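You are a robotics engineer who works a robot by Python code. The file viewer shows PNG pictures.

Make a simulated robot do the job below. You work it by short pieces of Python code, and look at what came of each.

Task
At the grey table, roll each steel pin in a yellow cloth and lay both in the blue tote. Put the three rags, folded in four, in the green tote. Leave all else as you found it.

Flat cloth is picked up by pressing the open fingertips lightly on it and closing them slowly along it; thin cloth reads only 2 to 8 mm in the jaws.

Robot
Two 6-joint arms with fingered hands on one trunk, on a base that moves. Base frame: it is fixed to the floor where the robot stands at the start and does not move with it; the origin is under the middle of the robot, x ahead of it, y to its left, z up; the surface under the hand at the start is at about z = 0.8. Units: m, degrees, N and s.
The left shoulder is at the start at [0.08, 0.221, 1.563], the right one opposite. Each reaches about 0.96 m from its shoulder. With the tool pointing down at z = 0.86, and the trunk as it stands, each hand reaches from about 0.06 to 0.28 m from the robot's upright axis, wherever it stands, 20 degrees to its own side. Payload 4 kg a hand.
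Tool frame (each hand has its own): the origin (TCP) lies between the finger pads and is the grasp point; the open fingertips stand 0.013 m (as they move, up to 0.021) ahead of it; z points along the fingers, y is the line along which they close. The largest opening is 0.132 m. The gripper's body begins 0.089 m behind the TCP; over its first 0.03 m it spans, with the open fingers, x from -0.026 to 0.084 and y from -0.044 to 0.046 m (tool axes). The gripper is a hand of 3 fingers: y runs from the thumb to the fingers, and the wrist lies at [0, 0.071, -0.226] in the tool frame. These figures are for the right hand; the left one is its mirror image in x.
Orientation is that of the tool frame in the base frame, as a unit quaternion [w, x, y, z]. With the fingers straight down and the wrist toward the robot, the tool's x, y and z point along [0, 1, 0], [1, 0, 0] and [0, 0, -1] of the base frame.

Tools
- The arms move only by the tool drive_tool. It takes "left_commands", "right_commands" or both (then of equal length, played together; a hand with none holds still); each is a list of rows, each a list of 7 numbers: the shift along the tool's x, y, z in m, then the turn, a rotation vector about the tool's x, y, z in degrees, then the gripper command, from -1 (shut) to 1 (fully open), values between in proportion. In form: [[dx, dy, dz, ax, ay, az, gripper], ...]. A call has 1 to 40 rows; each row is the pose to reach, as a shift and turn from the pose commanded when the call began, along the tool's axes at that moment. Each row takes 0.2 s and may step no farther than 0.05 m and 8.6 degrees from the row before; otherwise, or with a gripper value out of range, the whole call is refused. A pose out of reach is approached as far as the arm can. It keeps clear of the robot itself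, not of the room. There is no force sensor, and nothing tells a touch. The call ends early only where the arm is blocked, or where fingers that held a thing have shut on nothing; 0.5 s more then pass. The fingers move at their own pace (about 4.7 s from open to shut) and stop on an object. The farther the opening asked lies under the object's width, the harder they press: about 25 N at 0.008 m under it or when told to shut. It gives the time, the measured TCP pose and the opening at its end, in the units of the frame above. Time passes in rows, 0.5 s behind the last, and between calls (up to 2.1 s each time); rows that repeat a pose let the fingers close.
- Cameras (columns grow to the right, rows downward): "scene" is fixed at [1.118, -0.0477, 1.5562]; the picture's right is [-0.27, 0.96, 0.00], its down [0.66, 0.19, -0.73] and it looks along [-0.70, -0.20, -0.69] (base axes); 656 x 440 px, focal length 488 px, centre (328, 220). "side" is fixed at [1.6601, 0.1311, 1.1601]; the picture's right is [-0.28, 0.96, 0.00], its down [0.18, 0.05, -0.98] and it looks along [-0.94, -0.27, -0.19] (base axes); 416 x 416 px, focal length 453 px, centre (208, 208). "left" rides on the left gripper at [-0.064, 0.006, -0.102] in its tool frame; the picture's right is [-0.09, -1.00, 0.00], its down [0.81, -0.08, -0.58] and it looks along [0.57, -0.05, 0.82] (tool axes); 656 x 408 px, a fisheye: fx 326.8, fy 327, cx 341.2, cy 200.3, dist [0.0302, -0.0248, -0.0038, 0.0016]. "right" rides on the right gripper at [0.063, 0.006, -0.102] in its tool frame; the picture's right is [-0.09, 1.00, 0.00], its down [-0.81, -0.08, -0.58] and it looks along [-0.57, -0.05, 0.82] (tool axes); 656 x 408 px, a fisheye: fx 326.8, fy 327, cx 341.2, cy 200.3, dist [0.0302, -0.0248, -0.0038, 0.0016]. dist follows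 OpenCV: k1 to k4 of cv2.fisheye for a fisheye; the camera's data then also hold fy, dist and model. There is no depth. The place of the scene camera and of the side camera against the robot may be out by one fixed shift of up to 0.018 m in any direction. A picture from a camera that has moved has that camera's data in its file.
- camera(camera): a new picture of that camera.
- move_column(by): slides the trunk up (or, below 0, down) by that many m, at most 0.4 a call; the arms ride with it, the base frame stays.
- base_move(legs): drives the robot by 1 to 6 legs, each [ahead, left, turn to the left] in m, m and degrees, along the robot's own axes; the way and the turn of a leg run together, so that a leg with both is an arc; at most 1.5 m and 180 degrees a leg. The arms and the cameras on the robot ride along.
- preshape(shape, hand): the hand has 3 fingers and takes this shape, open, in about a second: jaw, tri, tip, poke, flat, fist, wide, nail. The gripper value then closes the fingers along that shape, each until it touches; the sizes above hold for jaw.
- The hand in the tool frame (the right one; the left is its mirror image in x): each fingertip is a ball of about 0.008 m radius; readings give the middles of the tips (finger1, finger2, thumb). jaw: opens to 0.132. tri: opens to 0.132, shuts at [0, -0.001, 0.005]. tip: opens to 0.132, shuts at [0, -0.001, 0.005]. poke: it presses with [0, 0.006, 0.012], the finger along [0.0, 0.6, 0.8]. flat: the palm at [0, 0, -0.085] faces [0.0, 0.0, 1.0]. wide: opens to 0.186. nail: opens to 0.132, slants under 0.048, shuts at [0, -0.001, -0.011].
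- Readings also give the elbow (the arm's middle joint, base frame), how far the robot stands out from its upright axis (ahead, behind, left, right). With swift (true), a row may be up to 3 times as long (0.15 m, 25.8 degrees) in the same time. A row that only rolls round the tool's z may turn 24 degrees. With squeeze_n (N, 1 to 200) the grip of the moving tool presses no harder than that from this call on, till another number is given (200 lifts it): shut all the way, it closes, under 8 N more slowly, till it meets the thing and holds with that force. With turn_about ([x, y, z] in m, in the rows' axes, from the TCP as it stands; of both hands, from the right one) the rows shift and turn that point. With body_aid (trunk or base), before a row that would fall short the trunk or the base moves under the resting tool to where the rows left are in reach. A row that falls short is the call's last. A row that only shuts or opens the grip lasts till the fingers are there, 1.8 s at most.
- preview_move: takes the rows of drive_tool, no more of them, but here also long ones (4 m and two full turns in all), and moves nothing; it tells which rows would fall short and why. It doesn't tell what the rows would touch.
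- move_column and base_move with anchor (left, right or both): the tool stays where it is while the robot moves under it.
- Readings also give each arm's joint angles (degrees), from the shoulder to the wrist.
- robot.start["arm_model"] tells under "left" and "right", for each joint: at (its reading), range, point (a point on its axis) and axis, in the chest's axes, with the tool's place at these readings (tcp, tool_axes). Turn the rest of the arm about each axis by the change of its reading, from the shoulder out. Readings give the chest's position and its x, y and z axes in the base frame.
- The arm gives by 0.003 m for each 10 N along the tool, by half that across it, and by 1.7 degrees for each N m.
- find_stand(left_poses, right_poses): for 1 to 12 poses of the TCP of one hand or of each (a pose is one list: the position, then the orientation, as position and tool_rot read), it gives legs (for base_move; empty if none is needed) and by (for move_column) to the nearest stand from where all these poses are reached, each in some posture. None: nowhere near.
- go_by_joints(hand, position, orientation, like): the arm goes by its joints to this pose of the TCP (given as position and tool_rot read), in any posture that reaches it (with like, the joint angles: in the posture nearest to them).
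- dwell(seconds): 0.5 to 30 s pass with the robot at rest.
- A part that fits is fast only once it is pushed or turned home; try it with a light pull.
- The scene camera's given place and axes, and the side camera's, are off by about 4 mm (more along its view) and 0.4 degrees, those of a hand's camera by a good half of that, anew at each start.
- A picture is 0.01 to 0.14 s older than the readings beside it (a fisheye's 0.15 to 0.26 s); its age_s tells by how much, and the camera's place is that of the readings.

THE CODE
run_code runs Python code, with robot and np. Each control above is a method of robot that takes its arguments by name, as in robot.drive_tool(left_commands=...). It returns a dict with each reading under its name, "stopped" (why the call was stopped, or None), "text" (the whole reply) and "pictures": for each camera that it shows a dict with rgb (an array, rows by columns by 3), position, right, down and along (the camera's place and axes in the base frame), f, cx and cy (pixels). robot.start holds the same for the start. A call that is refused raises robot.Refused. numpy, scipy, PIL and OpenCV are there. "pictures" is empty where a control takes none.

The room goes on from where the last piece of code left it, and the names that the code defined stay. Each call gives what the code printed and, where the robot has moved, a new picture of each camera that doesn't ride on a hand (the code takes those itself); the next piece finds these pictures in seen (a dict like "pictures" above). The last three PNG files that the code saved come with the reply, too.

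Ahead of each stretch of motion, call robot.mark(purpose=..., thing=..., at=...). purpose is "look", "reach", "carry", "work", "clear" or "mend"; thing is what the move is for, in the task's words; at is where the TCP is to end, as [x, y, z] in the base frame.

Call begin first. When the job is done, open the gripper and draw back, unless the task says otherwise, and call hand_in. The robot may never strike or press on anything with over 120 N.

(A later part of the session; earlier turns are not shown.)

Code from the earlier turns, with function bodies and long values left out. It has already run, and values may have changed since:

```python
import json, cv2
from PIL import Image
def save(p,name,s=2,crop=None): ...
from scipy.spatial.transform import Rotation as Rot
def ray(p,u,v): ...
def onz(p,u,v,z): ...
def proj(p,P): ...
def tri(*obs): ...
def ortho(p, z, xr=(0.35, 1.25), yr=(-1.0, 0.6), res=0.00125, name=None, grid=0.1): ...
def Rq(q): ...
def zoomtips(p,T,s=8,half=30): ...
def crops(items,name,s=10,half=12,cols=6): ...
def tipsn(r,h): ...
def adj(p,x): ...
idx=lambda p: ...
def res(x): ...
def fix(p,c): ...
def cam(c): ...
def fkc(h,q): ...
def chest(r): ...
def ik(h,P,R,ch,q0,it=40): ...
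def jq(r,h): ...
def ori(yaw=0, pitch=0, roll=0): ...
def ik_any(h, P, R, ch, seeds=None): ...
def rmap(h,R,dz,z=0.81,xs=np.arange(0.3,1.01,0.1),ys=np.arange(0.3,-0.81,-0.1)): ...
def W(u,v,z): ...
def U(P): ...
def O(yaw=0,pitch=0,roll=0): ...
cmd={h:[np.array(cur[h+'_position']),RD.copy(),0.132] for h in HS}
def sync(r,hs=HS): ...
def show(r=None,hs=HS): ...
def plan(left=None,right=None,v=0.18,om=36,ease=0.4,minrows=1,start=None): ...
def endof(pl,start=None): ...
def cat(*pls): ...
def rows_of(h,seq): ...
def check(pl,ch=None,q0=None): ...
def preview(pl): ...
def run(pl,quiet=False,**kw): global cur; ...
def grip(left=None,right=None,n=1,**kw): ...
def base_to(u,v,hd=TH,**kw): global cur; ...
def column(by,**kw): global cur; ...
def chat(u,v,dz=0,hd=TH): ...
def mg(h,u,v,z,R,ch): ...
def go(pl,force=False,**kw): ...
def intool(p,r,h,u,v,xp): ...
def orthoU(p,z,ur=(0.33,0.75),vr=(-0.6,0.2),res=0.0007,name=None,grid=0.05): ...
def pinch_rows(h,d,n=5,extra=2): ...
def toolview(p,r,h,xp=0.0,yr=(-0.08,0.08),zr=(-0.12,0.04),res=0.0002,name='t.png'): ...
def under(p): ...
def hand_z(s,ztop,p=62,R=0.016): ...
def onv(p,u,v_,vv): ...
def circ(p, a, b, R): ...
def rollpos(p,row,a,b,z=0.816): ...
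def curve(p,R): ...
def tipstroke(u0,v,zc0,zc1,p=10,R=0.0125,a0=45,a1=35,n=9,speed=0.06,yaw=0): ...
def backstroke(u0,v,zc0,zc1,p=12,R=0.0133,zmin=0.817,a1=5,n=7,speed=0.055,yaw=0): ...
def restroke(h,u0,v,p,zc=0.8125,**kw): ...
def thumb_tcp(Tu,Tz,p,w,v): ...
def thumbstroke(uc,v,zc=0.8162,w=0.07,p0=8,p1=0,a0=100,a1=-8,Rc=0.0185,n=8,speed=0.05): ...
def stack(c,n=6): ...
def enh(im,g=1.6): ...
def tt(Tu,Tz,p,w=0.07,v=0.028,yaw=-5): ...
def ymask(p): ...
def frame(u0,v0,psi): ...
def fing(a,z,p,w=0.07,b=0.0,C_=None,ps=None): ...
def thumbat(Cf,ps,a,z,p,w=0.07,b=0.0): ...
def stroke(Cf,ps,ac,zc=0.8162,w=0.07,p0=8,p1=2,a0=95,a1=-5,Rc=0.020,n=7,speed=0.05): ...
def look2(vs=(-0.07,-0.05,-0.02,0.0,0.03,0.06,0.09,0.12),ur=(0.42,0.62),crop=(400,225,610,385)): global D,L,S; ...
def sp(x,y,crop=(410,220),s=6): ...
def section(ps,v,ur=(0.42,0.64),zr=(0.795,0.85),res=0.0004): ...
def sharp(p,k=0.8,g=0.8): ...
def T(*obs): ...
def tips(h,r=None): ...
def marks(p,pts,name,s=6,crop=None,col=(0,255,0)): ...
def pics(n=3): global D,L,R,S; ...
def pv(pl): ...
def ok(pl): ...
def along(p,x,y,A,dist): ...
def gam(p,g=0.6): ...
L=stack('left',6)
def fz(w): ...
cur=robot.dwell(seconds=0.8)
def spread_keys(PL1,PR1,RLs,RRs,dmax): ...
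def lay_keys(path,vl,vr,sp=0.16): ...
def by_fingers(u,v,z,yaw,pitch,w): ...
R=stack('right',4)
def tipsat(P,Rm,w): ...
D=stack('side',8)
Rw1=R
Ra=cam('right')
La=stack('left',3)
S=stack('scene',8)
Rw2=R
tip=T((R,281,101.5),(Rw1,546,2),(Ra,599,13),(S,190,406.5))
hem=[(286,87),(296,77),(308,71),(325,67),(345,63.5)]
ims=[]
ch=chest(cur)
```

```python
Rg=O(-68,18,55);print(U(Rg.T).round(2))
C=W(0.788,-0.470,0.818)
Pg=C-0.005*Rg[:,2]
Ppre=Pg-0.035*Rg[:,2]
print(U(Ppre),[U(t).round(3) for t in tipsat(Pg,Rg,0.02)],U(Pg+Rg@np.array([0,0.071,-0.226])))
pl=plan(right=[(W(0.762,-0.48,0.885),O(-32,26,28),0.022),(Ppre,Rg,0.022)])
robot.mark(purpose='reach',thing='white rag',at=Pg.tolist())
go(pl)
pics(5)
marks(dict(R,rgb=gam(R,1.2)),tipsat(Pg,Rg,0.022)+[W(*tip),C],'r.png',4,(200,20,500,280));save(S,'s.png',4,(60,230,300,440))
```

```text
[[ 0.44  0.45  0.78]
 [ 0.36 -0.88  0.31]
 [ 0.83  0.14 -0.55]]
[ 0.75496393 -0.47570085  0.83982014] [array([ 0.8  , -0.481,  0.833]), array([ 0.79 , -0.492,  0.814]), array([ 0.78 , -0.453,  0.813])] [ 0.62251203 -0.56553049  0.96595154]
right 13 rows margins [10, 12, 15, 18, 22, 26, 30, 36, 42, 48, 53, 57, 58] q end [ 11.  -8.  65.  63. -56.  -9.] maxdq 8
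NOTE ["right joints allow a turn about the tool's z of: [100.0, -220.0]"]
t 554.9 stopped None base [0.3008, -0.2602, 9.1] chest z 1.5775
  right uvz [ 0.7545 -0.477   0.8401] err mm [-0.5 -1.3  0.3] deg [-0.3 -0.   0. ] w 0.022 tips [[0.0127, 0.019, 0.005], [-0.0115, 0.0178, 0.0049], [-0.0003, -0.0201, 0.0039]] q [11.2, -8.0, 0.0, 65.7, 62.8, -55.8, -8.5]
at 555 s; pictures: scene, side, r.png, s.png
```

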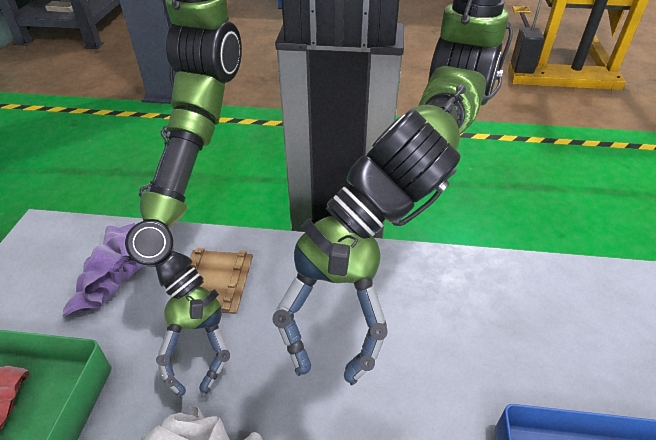

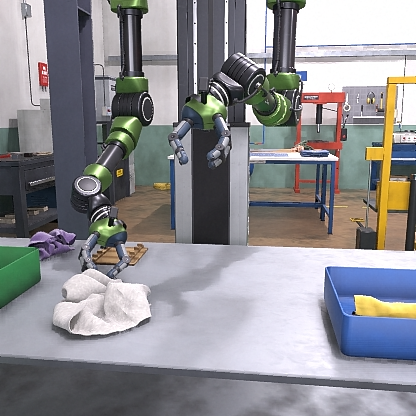

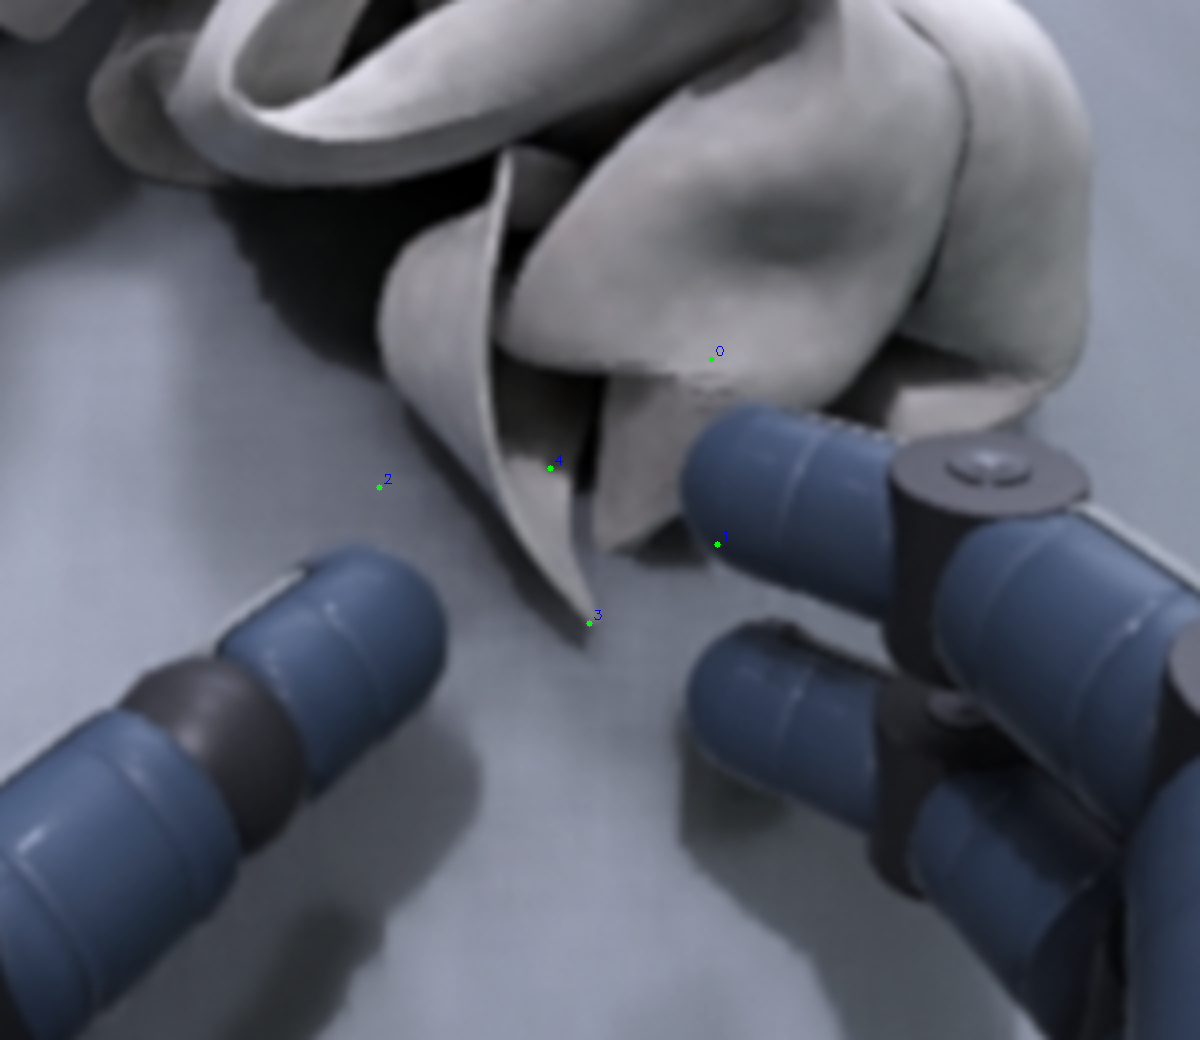

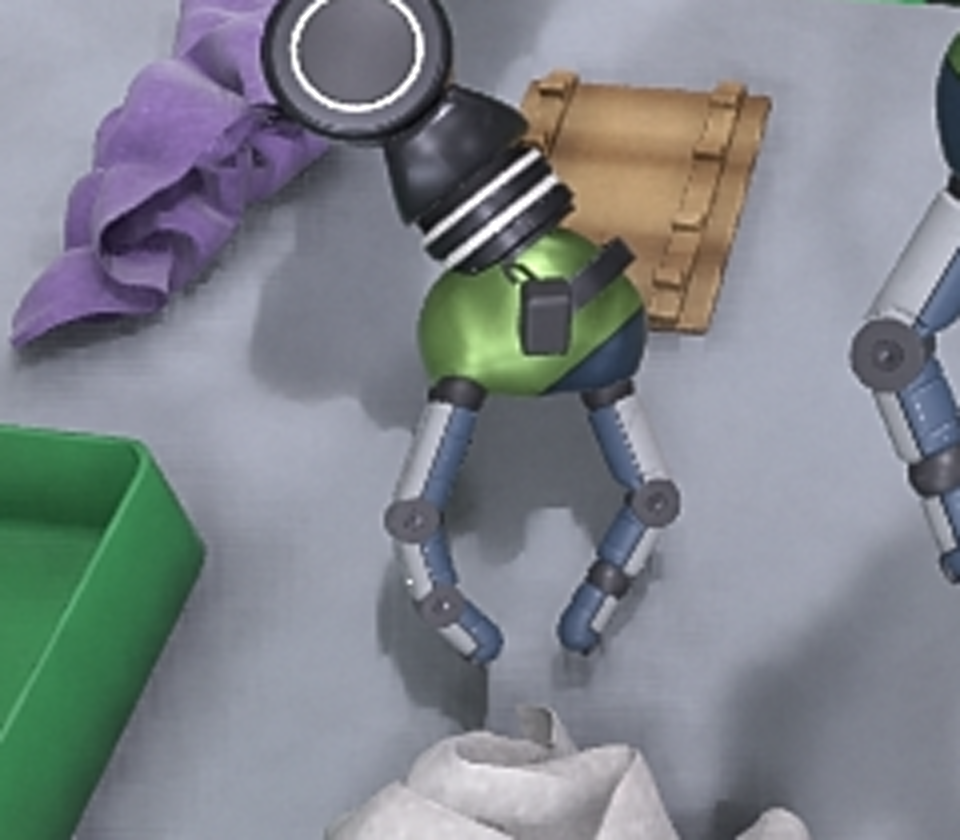

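```python
Rw3=R
T((R,350,158),(Rw2,301,96));T((R,325,103),(Rw2,325,69));T((R,347,176),(Rw2,281,101.5));T((R,378,117),(Rw2,325,113));T((R,327,58),(Rw2,355,62))
# upper hem in this view
for hx in hem:
    best=None
    cur_=np.array([(347,176),(336,162),(327,146),(322,126),(320,105),(322,82),(326,60)],float)
    pts=np.vstack([np.linspace(a,b,20) for a,b in zip(cur_[:-1],cur_[1:])])
    for z in np.arange(0.80,0.86,0.001):
        P=onz(Rw2,*hx,z);d=np.linalg.norm(pts-proj(R,P),axis=1).min()
        if best is None or d<best[0]: best=(d,U(P).round(4))
    print(best)
C2=W(0.7835,-0.4625,0.8165);Pg=C2-0.005*Rg[:,2]
print([U(t).round(3) for t in tipsat(Pg,Rg,0.022)],[U(t).round(3) for t in tipsat(Pg,Rg,0.0)])
marks(dict(R,rgb=gam(R,1.2)),tipsat(Pg,Rg,0.022)+tipsat(Pg,Rg,0.0),'r.png',4,(200,20,500,280));
marks(dict(Rw2,rgb=gam(Rw2,1.2)),tipsat(Pg,Rg,0.022)+tipsat(Pg,Rg,0.0),'r2.png',7,(240,10,400,160));
```

```text
[ 0.793  -0.4809  0.7971] [0.0001 0.0001]
[ 0.799  -0.4578  0.8241] [0.0002 0.0002]
[ 0.7765 -0.4818  0.8075] [0.0002 0.0002]
[ 0.7988 -0.4834  0.8308] [0.0003 0.0003]
[ 0.8105 -0.4506  0.8409] [0.0004 0.0004]
(np.float64(0.19999706957538518), array([ 0.7755, -0.469 ,  0.824 ]))
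(np.float64(2.3043545108247256), array([ 0.7785, -0.4612,  0.834 ]))
(np.float64(1.9144933993495394), array([ 0.7905, -0.4602,  0.817 ]))
(np.float64(0.25133349370330216), array([ 0.7962, -0.4554,  0.831 ]))
(np.float64(0.2548606206382851), array([ 0.8068, -0.4522,  0.835 ]))
[array([ 0.796, -0.474,  0.832]), array([ 0.786, -0.485,  0.813]), array([ 0.775, -0.445,  0.811])] [array([ 0.792, -0.465,  0.828]), array([ 0.782, -0.475,  0.81 ]), array([ 0.779, -0.454,  0.814])]
at 555 s; pictures: r.png, r2.png
```

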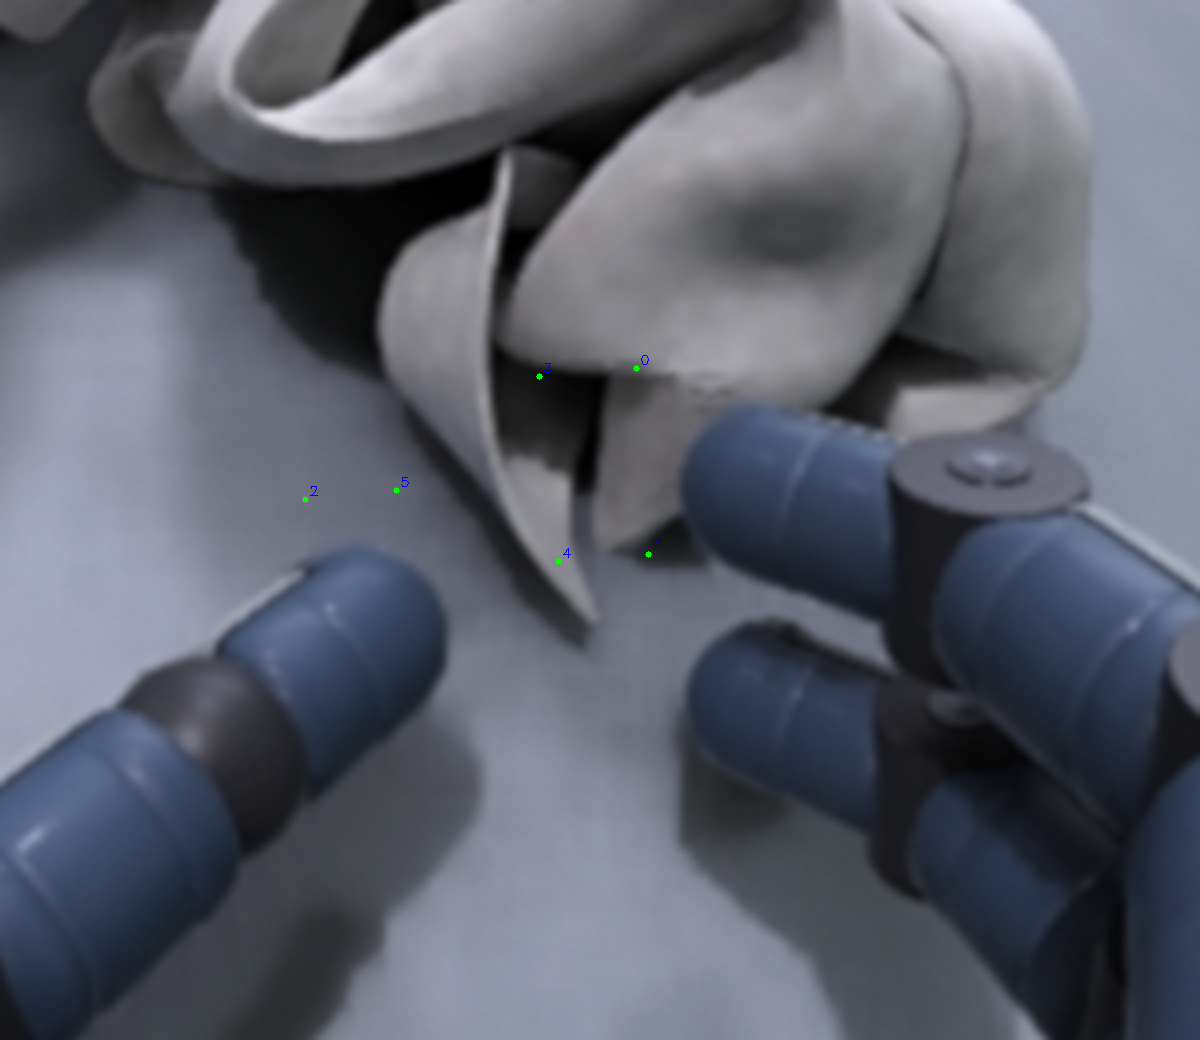

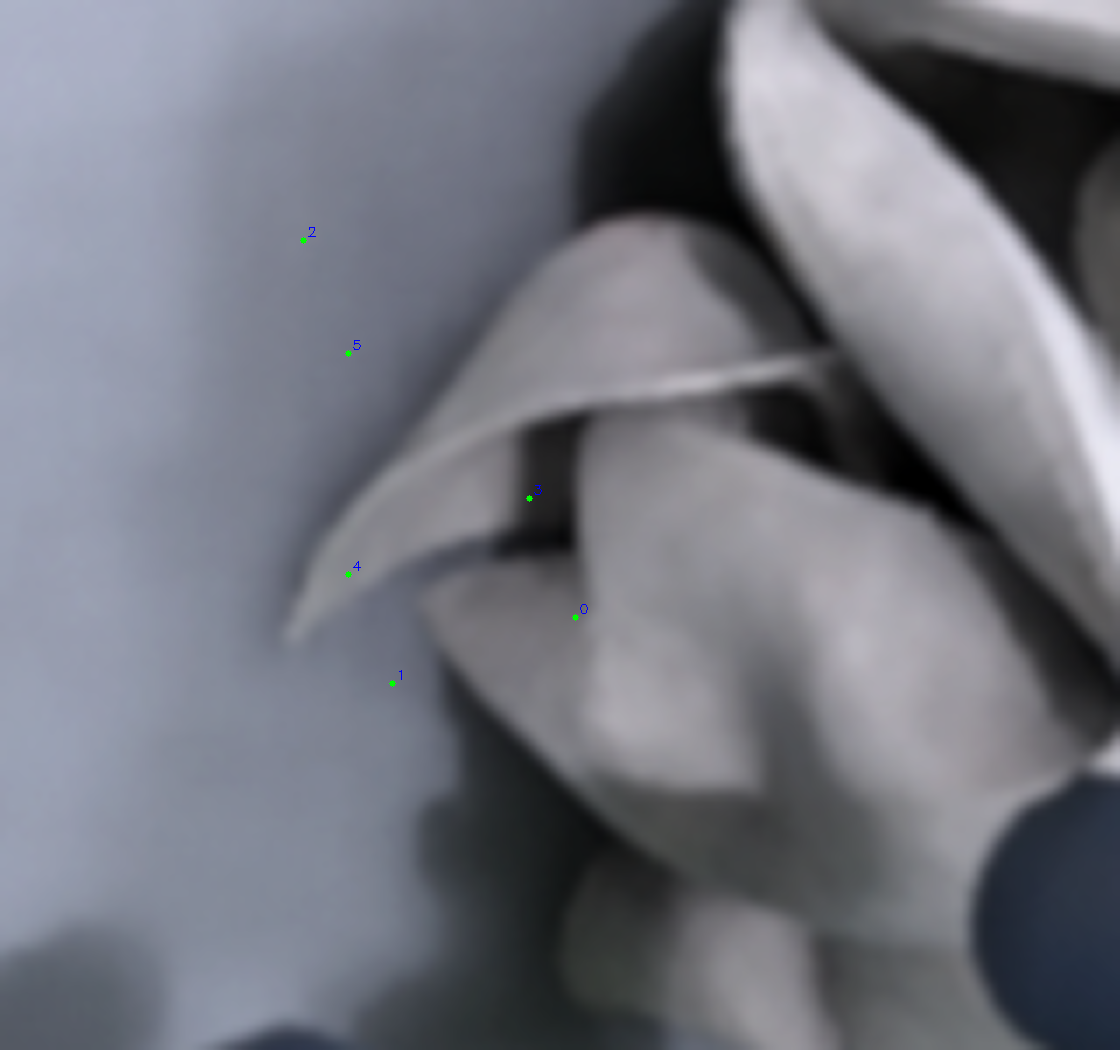

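```python
C2=W(0.7865,-0.462,0.8165);Pg=C2-0.005*Rg[:,2]
robot.mark(purpose='reach',thing='white rag',at=Pg.tolist())
pl=plan(right=[(Pg,Rg,0.022,0.07)])
pl['right']+= [(Pg,Rg,0.0)]
go(pl,squeeze_n=20)
Rp=cam('right')
robot.mark(purpose='work',thing='white rag',at=W(0.765,-0.465,0.865).tolist())
go(plan(right=[(W(0.765,-0.465,0.865),O(-74,14,57),0,0.1)]))
pics(3)
save(gam(Rp,1.2),'r0.png',3,(170,0,530,300));save(gam(R,1.2),'r.png',2)
```

```text
right 6 rows margins [58, 59, 55, 52, 51, 51] q end [  8.  -1.  54.  67. -51. -13.] maxdq 4
NOTE ["right joints allow a turn about the tool's z of: [80.0, -220.0]"]
t 558.1 stopped None base [0.3008, -0.2602, 9.1] chest z 1.5776
  right uvz [ 0.7822 -0.464   0.8203] err mm [-0.2 -1.3  1.1] deg [-0.4 -0.  -0. ] w 0.0 tips [[0.0121, 0.0021, 0.0057], [-0.012, 0.0013, 0.0064], [0.0005, -0.0048, 0.0048]] q [7.4, -1.5, 0.0, 54.6, 67.0, -51.0, -12.1]
right 5 rows margins [53, 58, 58, 56, 55] q end [  8. -10.  71.  68. -53.  -2.] maxdq 6
NOTE ["right joints allow a turn about the tool's z of: [90.0, -240.0]"]
t 559.6 stopped None base [0.3008, -0.2602, 9.1] chest z 1.5775
  right uvz [ 0.7642 -0.4657  0.8657] err mm [-0.8 -0.7  0.7] deg [-0.1  0.1  0.4] w 0.0 tips [[0.0121, 0.0021, 0.0057], [-0.012, 0.0013, 0.0064], [-0.0005, -0.006, 0.004]] q [7.9, -10.1, 0.0, 71.2, 67.3, -53.0, -2.2]
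at 560 s; pictures: scene, side, r0.png, r.png
```

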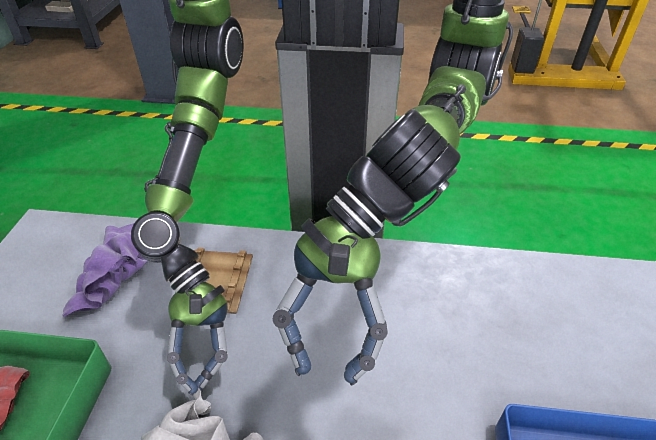

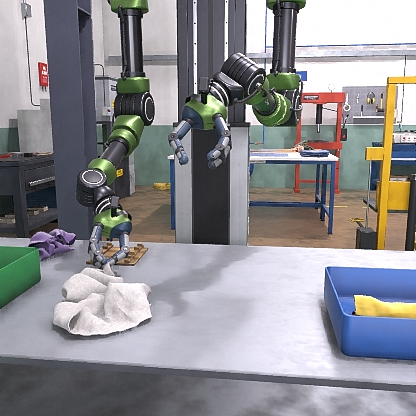

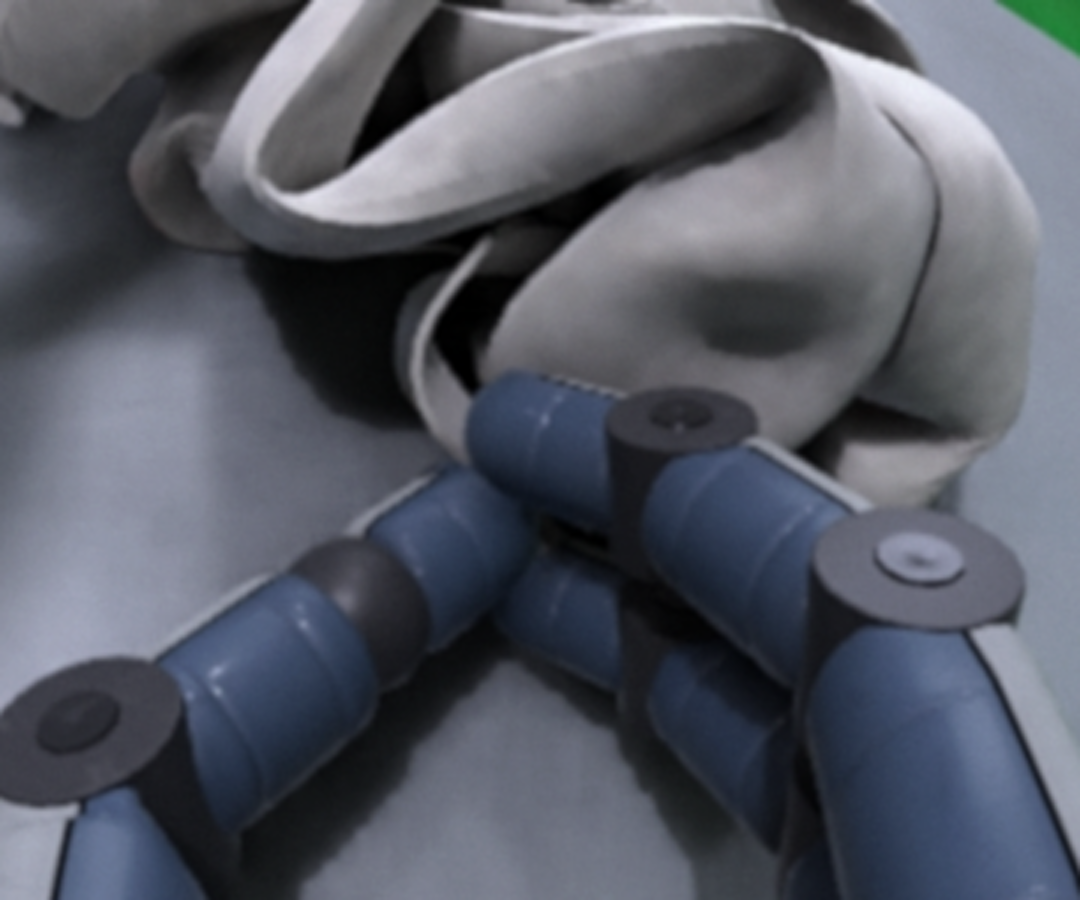

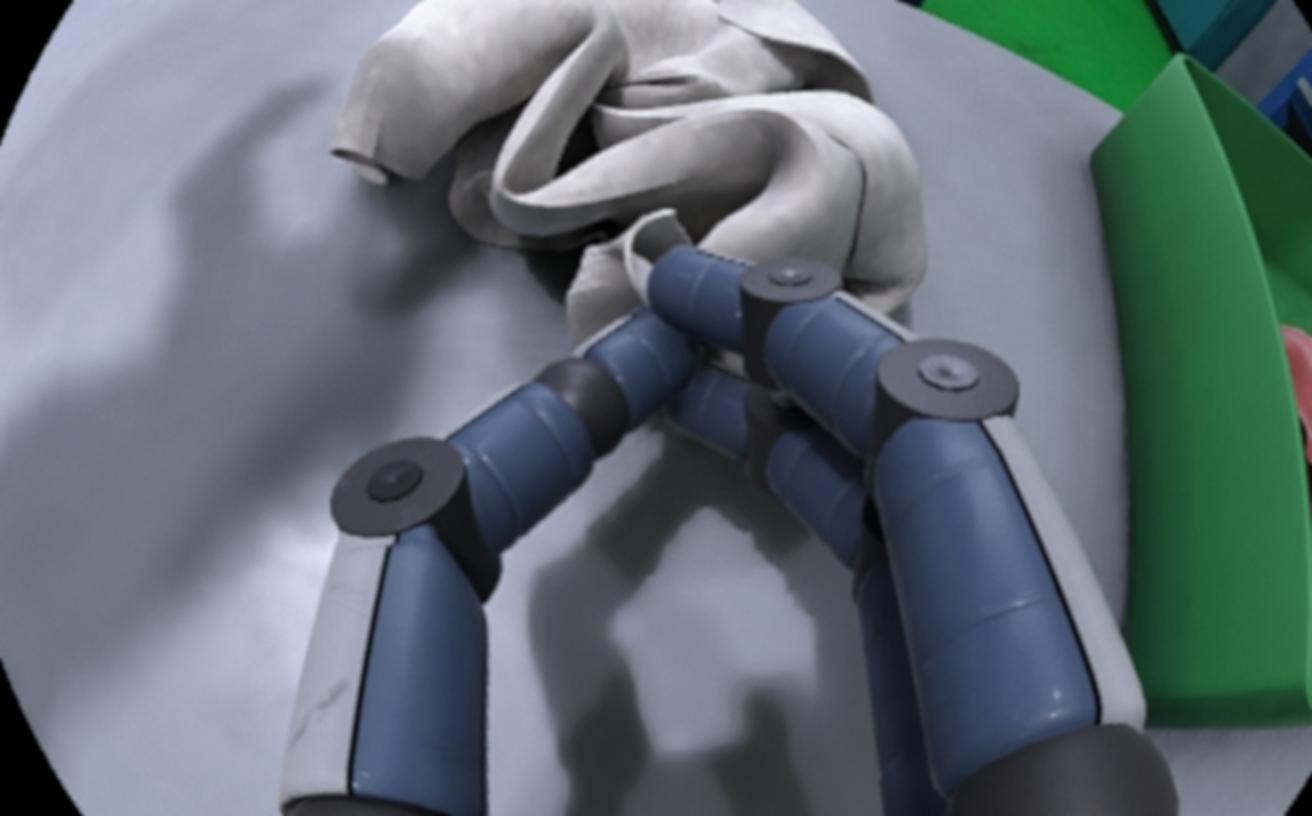

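```python
kr=[(W(0.775,-0.465,1.03),O(-92,4,64),0,0.15),(W(0.735,-0.455,1.24),O(-114,0,70),0,0.15)]
kl=[(W(0.72,-0.24,1.03),O(78,0,-50),0.03),(W(0.62,-0.315,0.945),O(62,0,-53),0.03)]
robot.mark(purpose='work',thing='white rag',at=W(0.735,-0.455,1.24).tolist())
go(plan(left=kl,right=kr))
pics(4)
save(gam(L,1.3),'l.png',2);save(gam(R,1.3),'r.png',2);save(gam(D,1.8),'d.png',5,(20,80,220,310))
```

```text
left 15 rows margins [36, 35, 34, 33, 33, 34, 35, 36, 37, 38, 38, 38, 38, 38, 39] q end [-30. -27.  98.  69. -42.  29.] maxdq 6
right 15 rows margins [55, 53, 50, 48, 46, 44, 40, 34, 29, 24, 20, 15, 11, 8, 7] q end [-27. -28. 139. -16. -38. 118.] maxdq 15
NOTE ["left joints allow a turn about the tool's z of: [290.0, -50.0]", "right joints allow a turn about the tool's z of: [20.0, -100.0]"]
t 563.9 stopped None base [0.3008, -0.2602, 9.1] chest z 1.5775
  left uvz [ 0.6207 -0.3164  0.9453] err mm [ 0.7 -1.4  0.3] deg [-0.3  0.   0.3] w 0.0299 tips [[-0.0121, 0.0236, 0.0056], [0.0114, 0.0228, 0.005], [-0.0001, -0.0245, 0.0035]] q [-29.8, -26.6, 0.0, 98.0, 69.7, -42.1, 28.0]
  right uvz [ 0.7338 -0.4554  1.2398] err mm [-1.2 -0.4 -0.2] deg [-0.3 -0.3  0.2] w 0.0 tips [[0.0121, 0.0021, 0.0057], [-0.012, 0.0013, 0.0064], [-0.0005, -0.006, 0.004]] q [-27.5, -28.0, 0.0, 139.0, -16.3, -37.4, 118.6]
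at 565 s; pictures: scene, side, l.png, r.png, d.png
```

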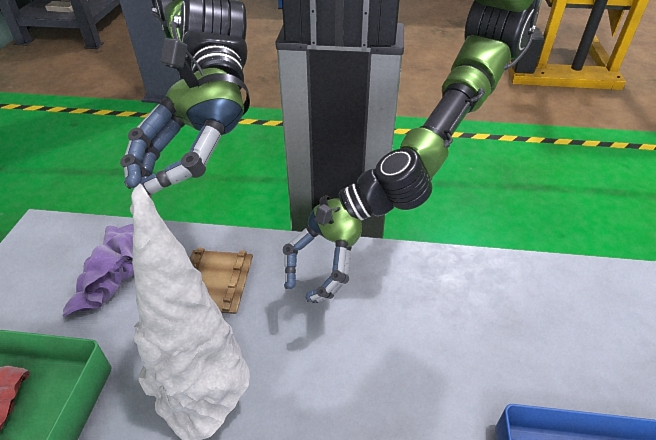

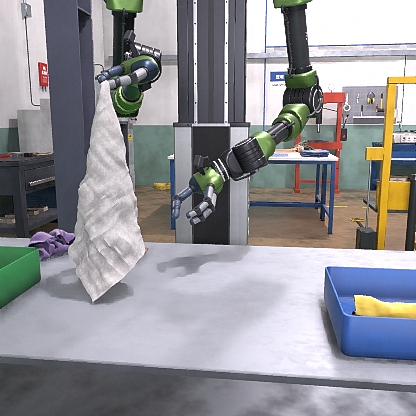

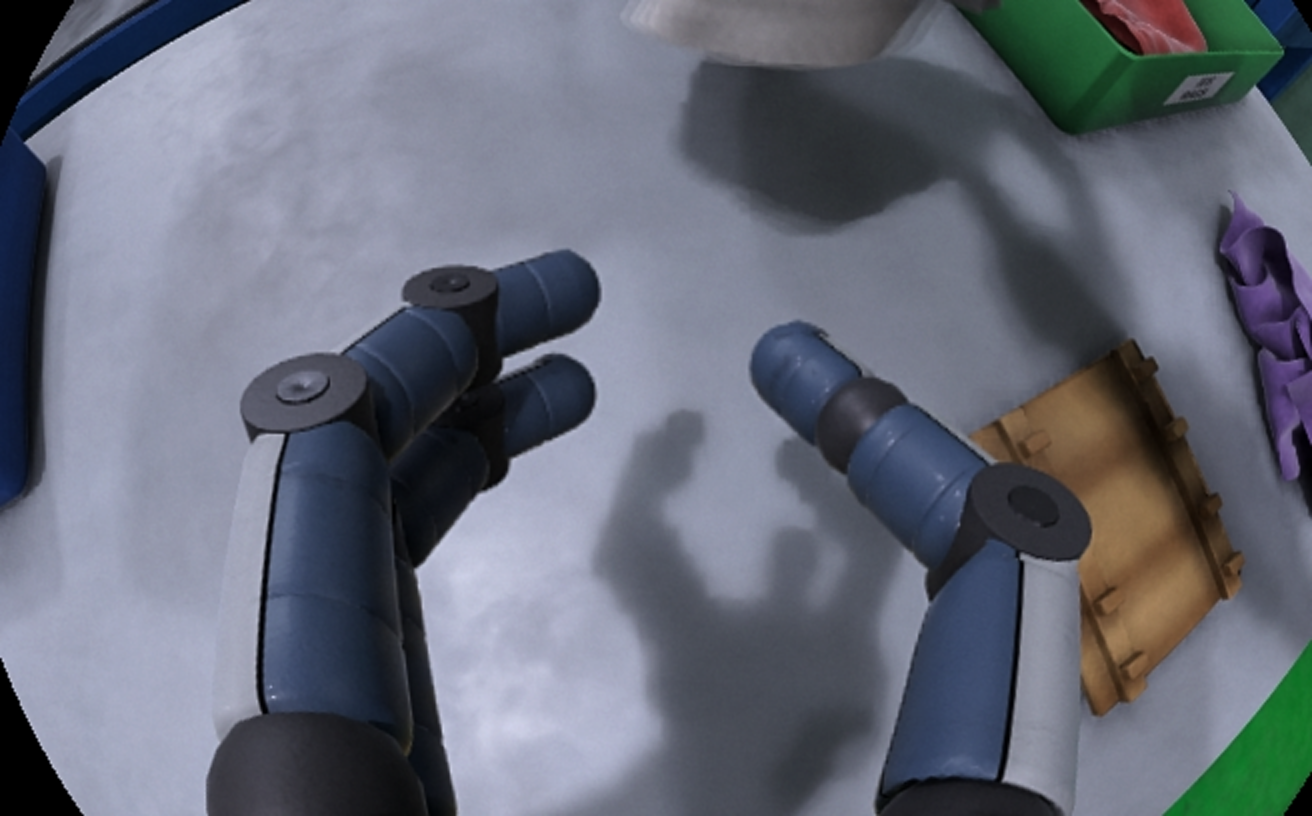

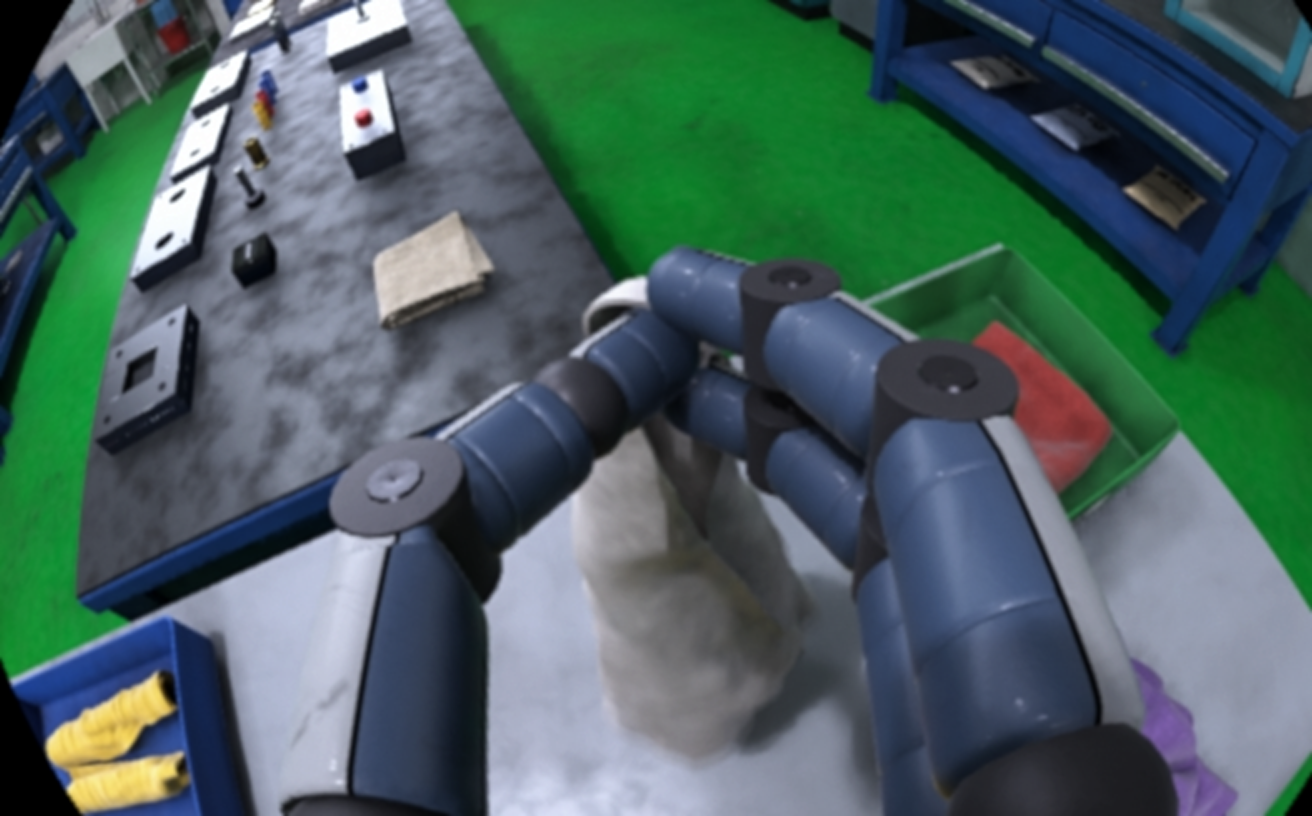

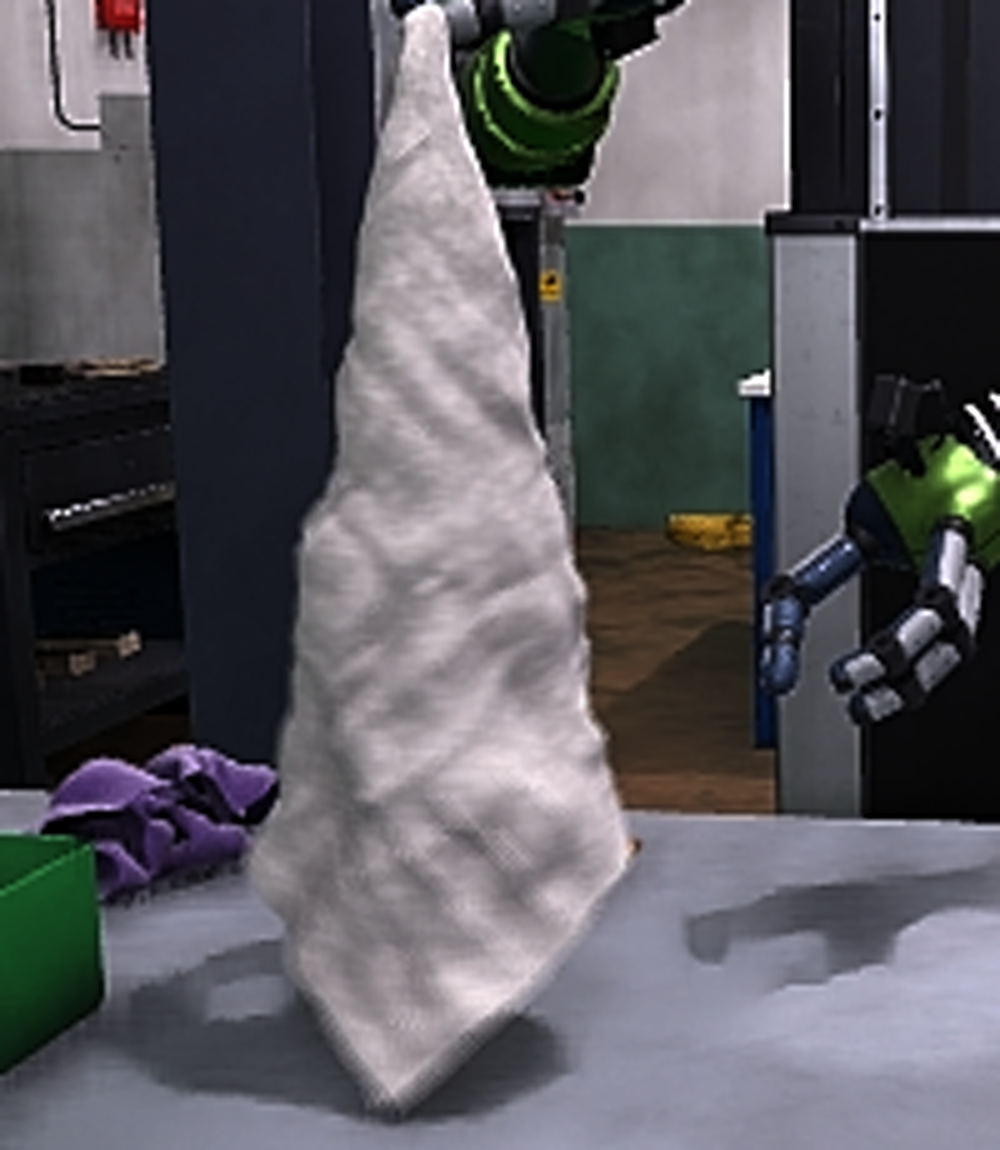

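```python
pics(6)
save(gam(L,1.0),'l.png',4,(270,0,570,140));save(gam(R,1.0),'r.png',5,(250,170,450,400));save(gam(S,1.8),'s.png',4,(90,170,290,440))
```

```text
at 569 s; pictures: l.png, r.png, s.png
```

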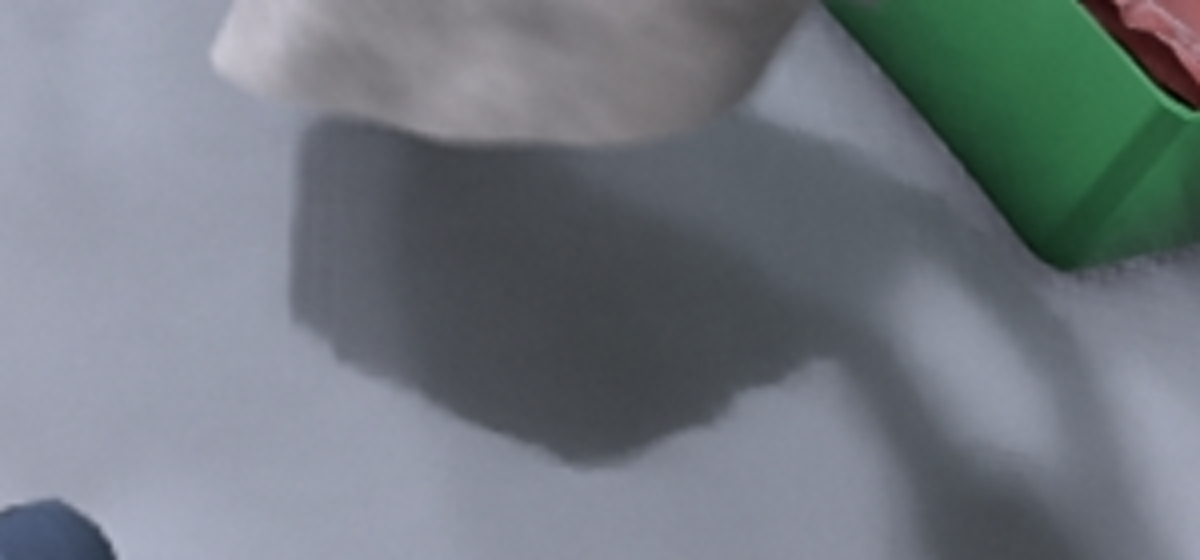

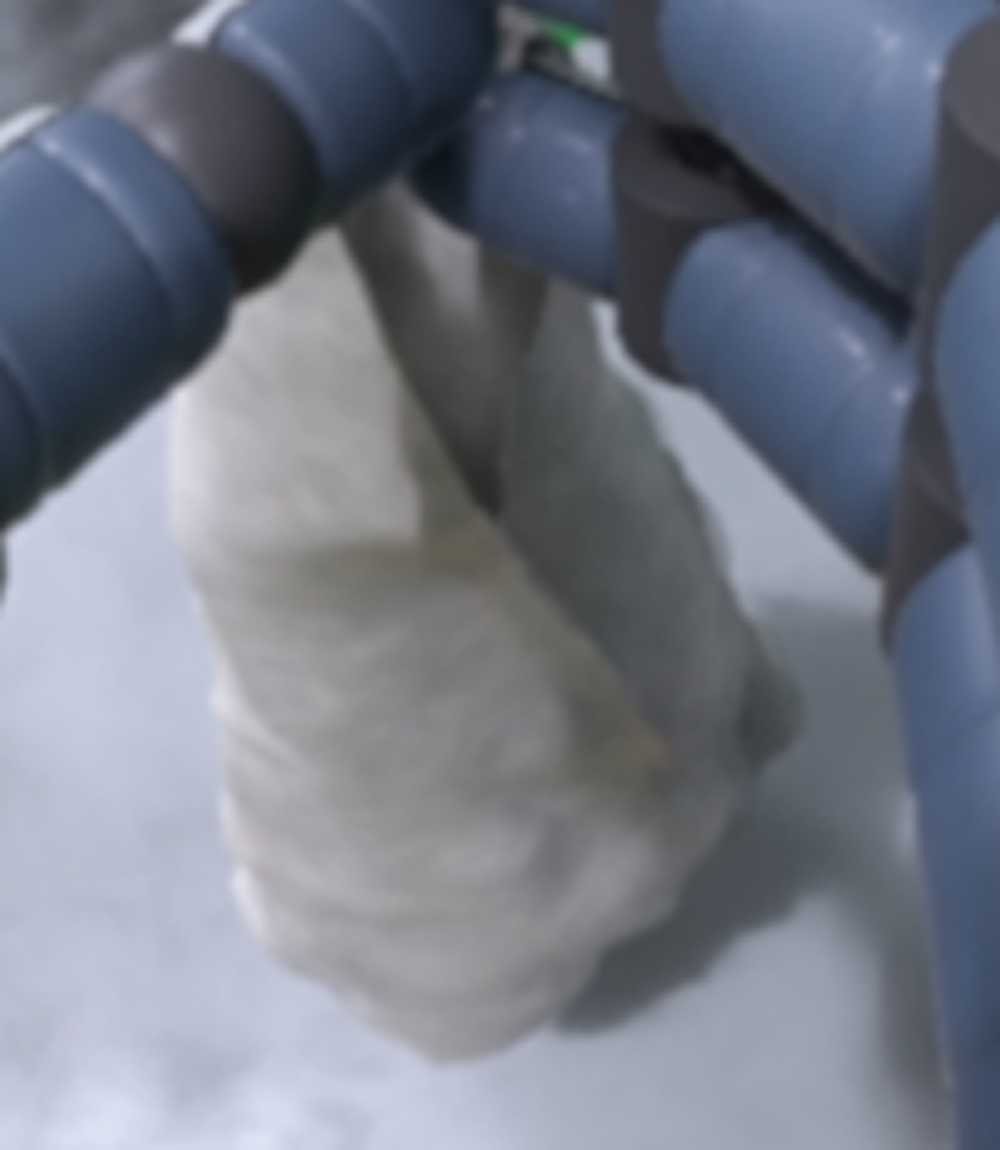

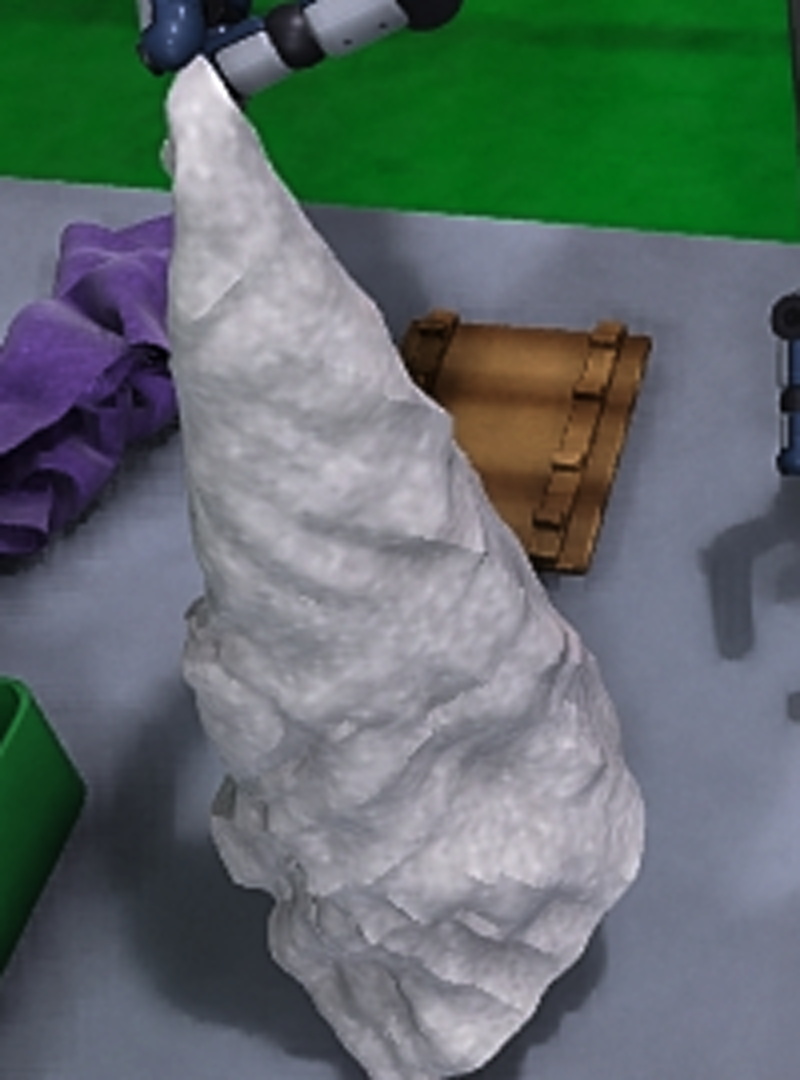

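```python
D=stack('side',4)
T((R,410,315),(S,143,377),(D,70,255))
T((L,323,15),(D,99,302))
def OP(a,t,s): return O(a,t,0)@Rot.from_euler('z',s,degrees=True).as_matrix()
print([ (s,round(np.degrees(Rot.from_matrix(OP(-24,70,s)@cmd['right'][1].T).magnitude()))) for s in (90,-90)])
for t_end,a_end,s_end in ((40,25,-95),(30,25,-115),(45,45,-90)):
    kr=[(W(0.735,-0.445,1.24),OP(-10,78,45),0),(W(0.735,-0.43,1.24),OP(5,78,0),0),(W(0.73,-0.415,1.24),OP(15,68,-50),0),(W(0.72,-0.40,1.24),OP(a_end,t_end,s_end),0)]
    check(plan(right=kr,om=42))
save(gam(D,1.8),'d.png',5,(20,80,220,310))
```

```text
[ 0.755  -0.5435  0.8714] [0.01   0.0079 0.0058]
[ 0.8635 -0.4299  0.8103] [0.0143 0.0143]
[(90, 0), (-90, 180)]
right 28 rows margins [7, 7, 7, 6, 6, 5, 4, 4, 4, 4, 4, 3, 3, 3, 3, 3, 3, 3, 4, 4, 3, 3, 3, 2, 2, 3, 3, 3] q end [-29. -10. 144. -43. -92. -93.] maxdq 12
right 31 rows margins [7, 7, 7, 6, 6, 5, 5, 4, 4, 4, 4, 3, 3, 3, 3, 3, 3, 3, 4, 4, 3, 3, 3, 2, 2, 2, 2, 3, 3, 3, 3] q end [ -28.   -7.  143.  -38.  -89. -118.] maxdq 12
right 29 rows margins [7, 7, 7, 6, 6, 5, 4, 4, 4, 4, 4, 3, 3, 3, 3, 3, 3, 3, 4, 4, 3, 2, 2, 1, 1, 1, 1, 1, 1] q end [ -15.  -15.  146.  -17.  -76. -107.] maxdq 12
at 569 s; pictures: d.png
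```

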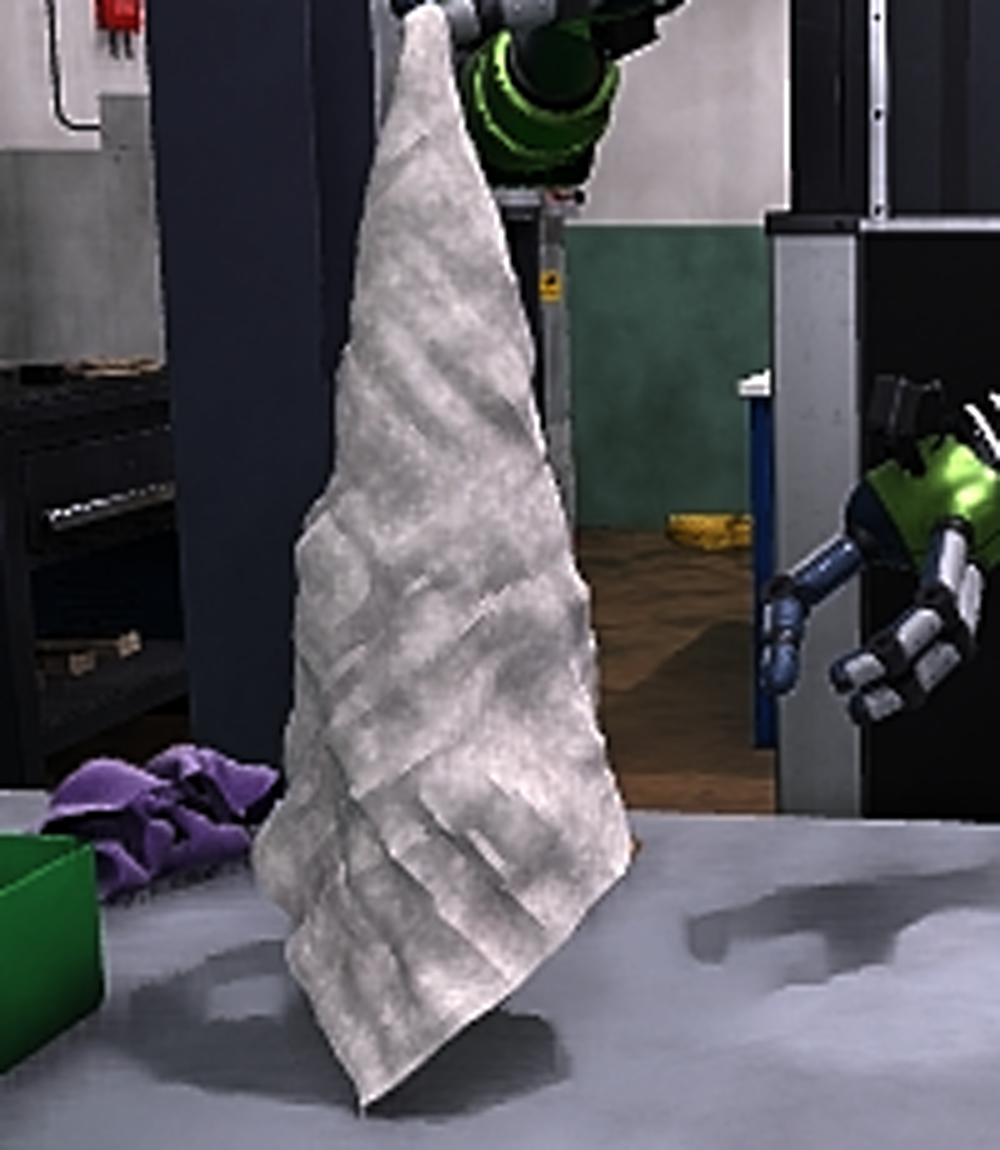

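```python
kr=[(W(0.75,-0.45,1.247),OP(-10,76,45),0),(W(0.76,-0.44,1.25),OP(3,76,0),0),(W(0.76,-0.425,1.25),OP(14,66,-50),0),(W(0.75,-0.41,1.25),OP(25,40,-97),0)]
kl=[(W(0.63,-0.285,0.95),O(59,0,-54),0.03),(W(0.65,-0.25,0.955),O(55,0,-56),0.03),(W(0.67,-0.22,0.955),O(50,0,-58),0.03),(W(0.70,-0.205,0.955),O(45,0,-60),0.03)]
robot.mark(purpose='work',thing='white rag',at=W(0.75,-0.41,1.25).tolist())
go(plan(left=kl,right=kr,om=42,ease=0.6))
pics(2)
save(gam(L,1.3),'l.png',2);save(gam(S,1.8),'s.png',4,(120,170,320,440));save(gam(D,1.8),'d.png',5,(40,80,240,310))
```

```text
left 29 rows margins [39, 39, 39, 39, 39, 39, 39, 39, 39, 40, 40, 41, 41, 40, 38, 36, 33, 31, 30, 28, 27, 25, 24, 23, 22, 21, 20, 20, 20] q end [ 13. -11.  85.  65. -95.   1.] maxdq 3
right 29 rows margins [7, 7, 7, 6, 5, 5, 5, 4, 4, 4, 4, 4, 4, 4, 4, 5, 5, 5, 5, 6, 5, 5, 5, 5, 5, 5, 5, 5, 5] q end [-24.  -6. 141. -39. -90. -99.] maxdq 12
right hand would fall short: row 24, 25, 26, 27, 28, 29 (row 24: joint 6 at its end (1 is at the shoulder); short by 0.003 m and 135.0 degrees; another posture of the arm reaches the last pose; with body_aid the robot looks for a place from which the rows are in reach)
left fingertips at the last pose, as now bent (base frame): [[0.746, -0.084, 0.963], [0.736, -0.077, 0.942], [0.712, -0.118, 0.953]]
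right fingertips at the last pose, as now bent (base frame): [[0.798, -0.293, 1.238], [0.811, -0.281, 1.253], [0.808, -0.294, 1.248]]
Traceback (most recent call last):
  File "code232", line 4, in <module>
    go(plan(left=kl,right=kr,om=42,ease=0.6))
    ~~^^^^^^^^^^^^^^^^^^^^^^^^^^^^^^^^^^^^^^^
  File "code13", line 6, in go
    print(pv);raise RuntimeError('preview')
              ^^^^^^^^^^^^^^^^^^^^^^^^^^^^^
RuntimeError: preview
at 569 s; pictures: scene, side
```

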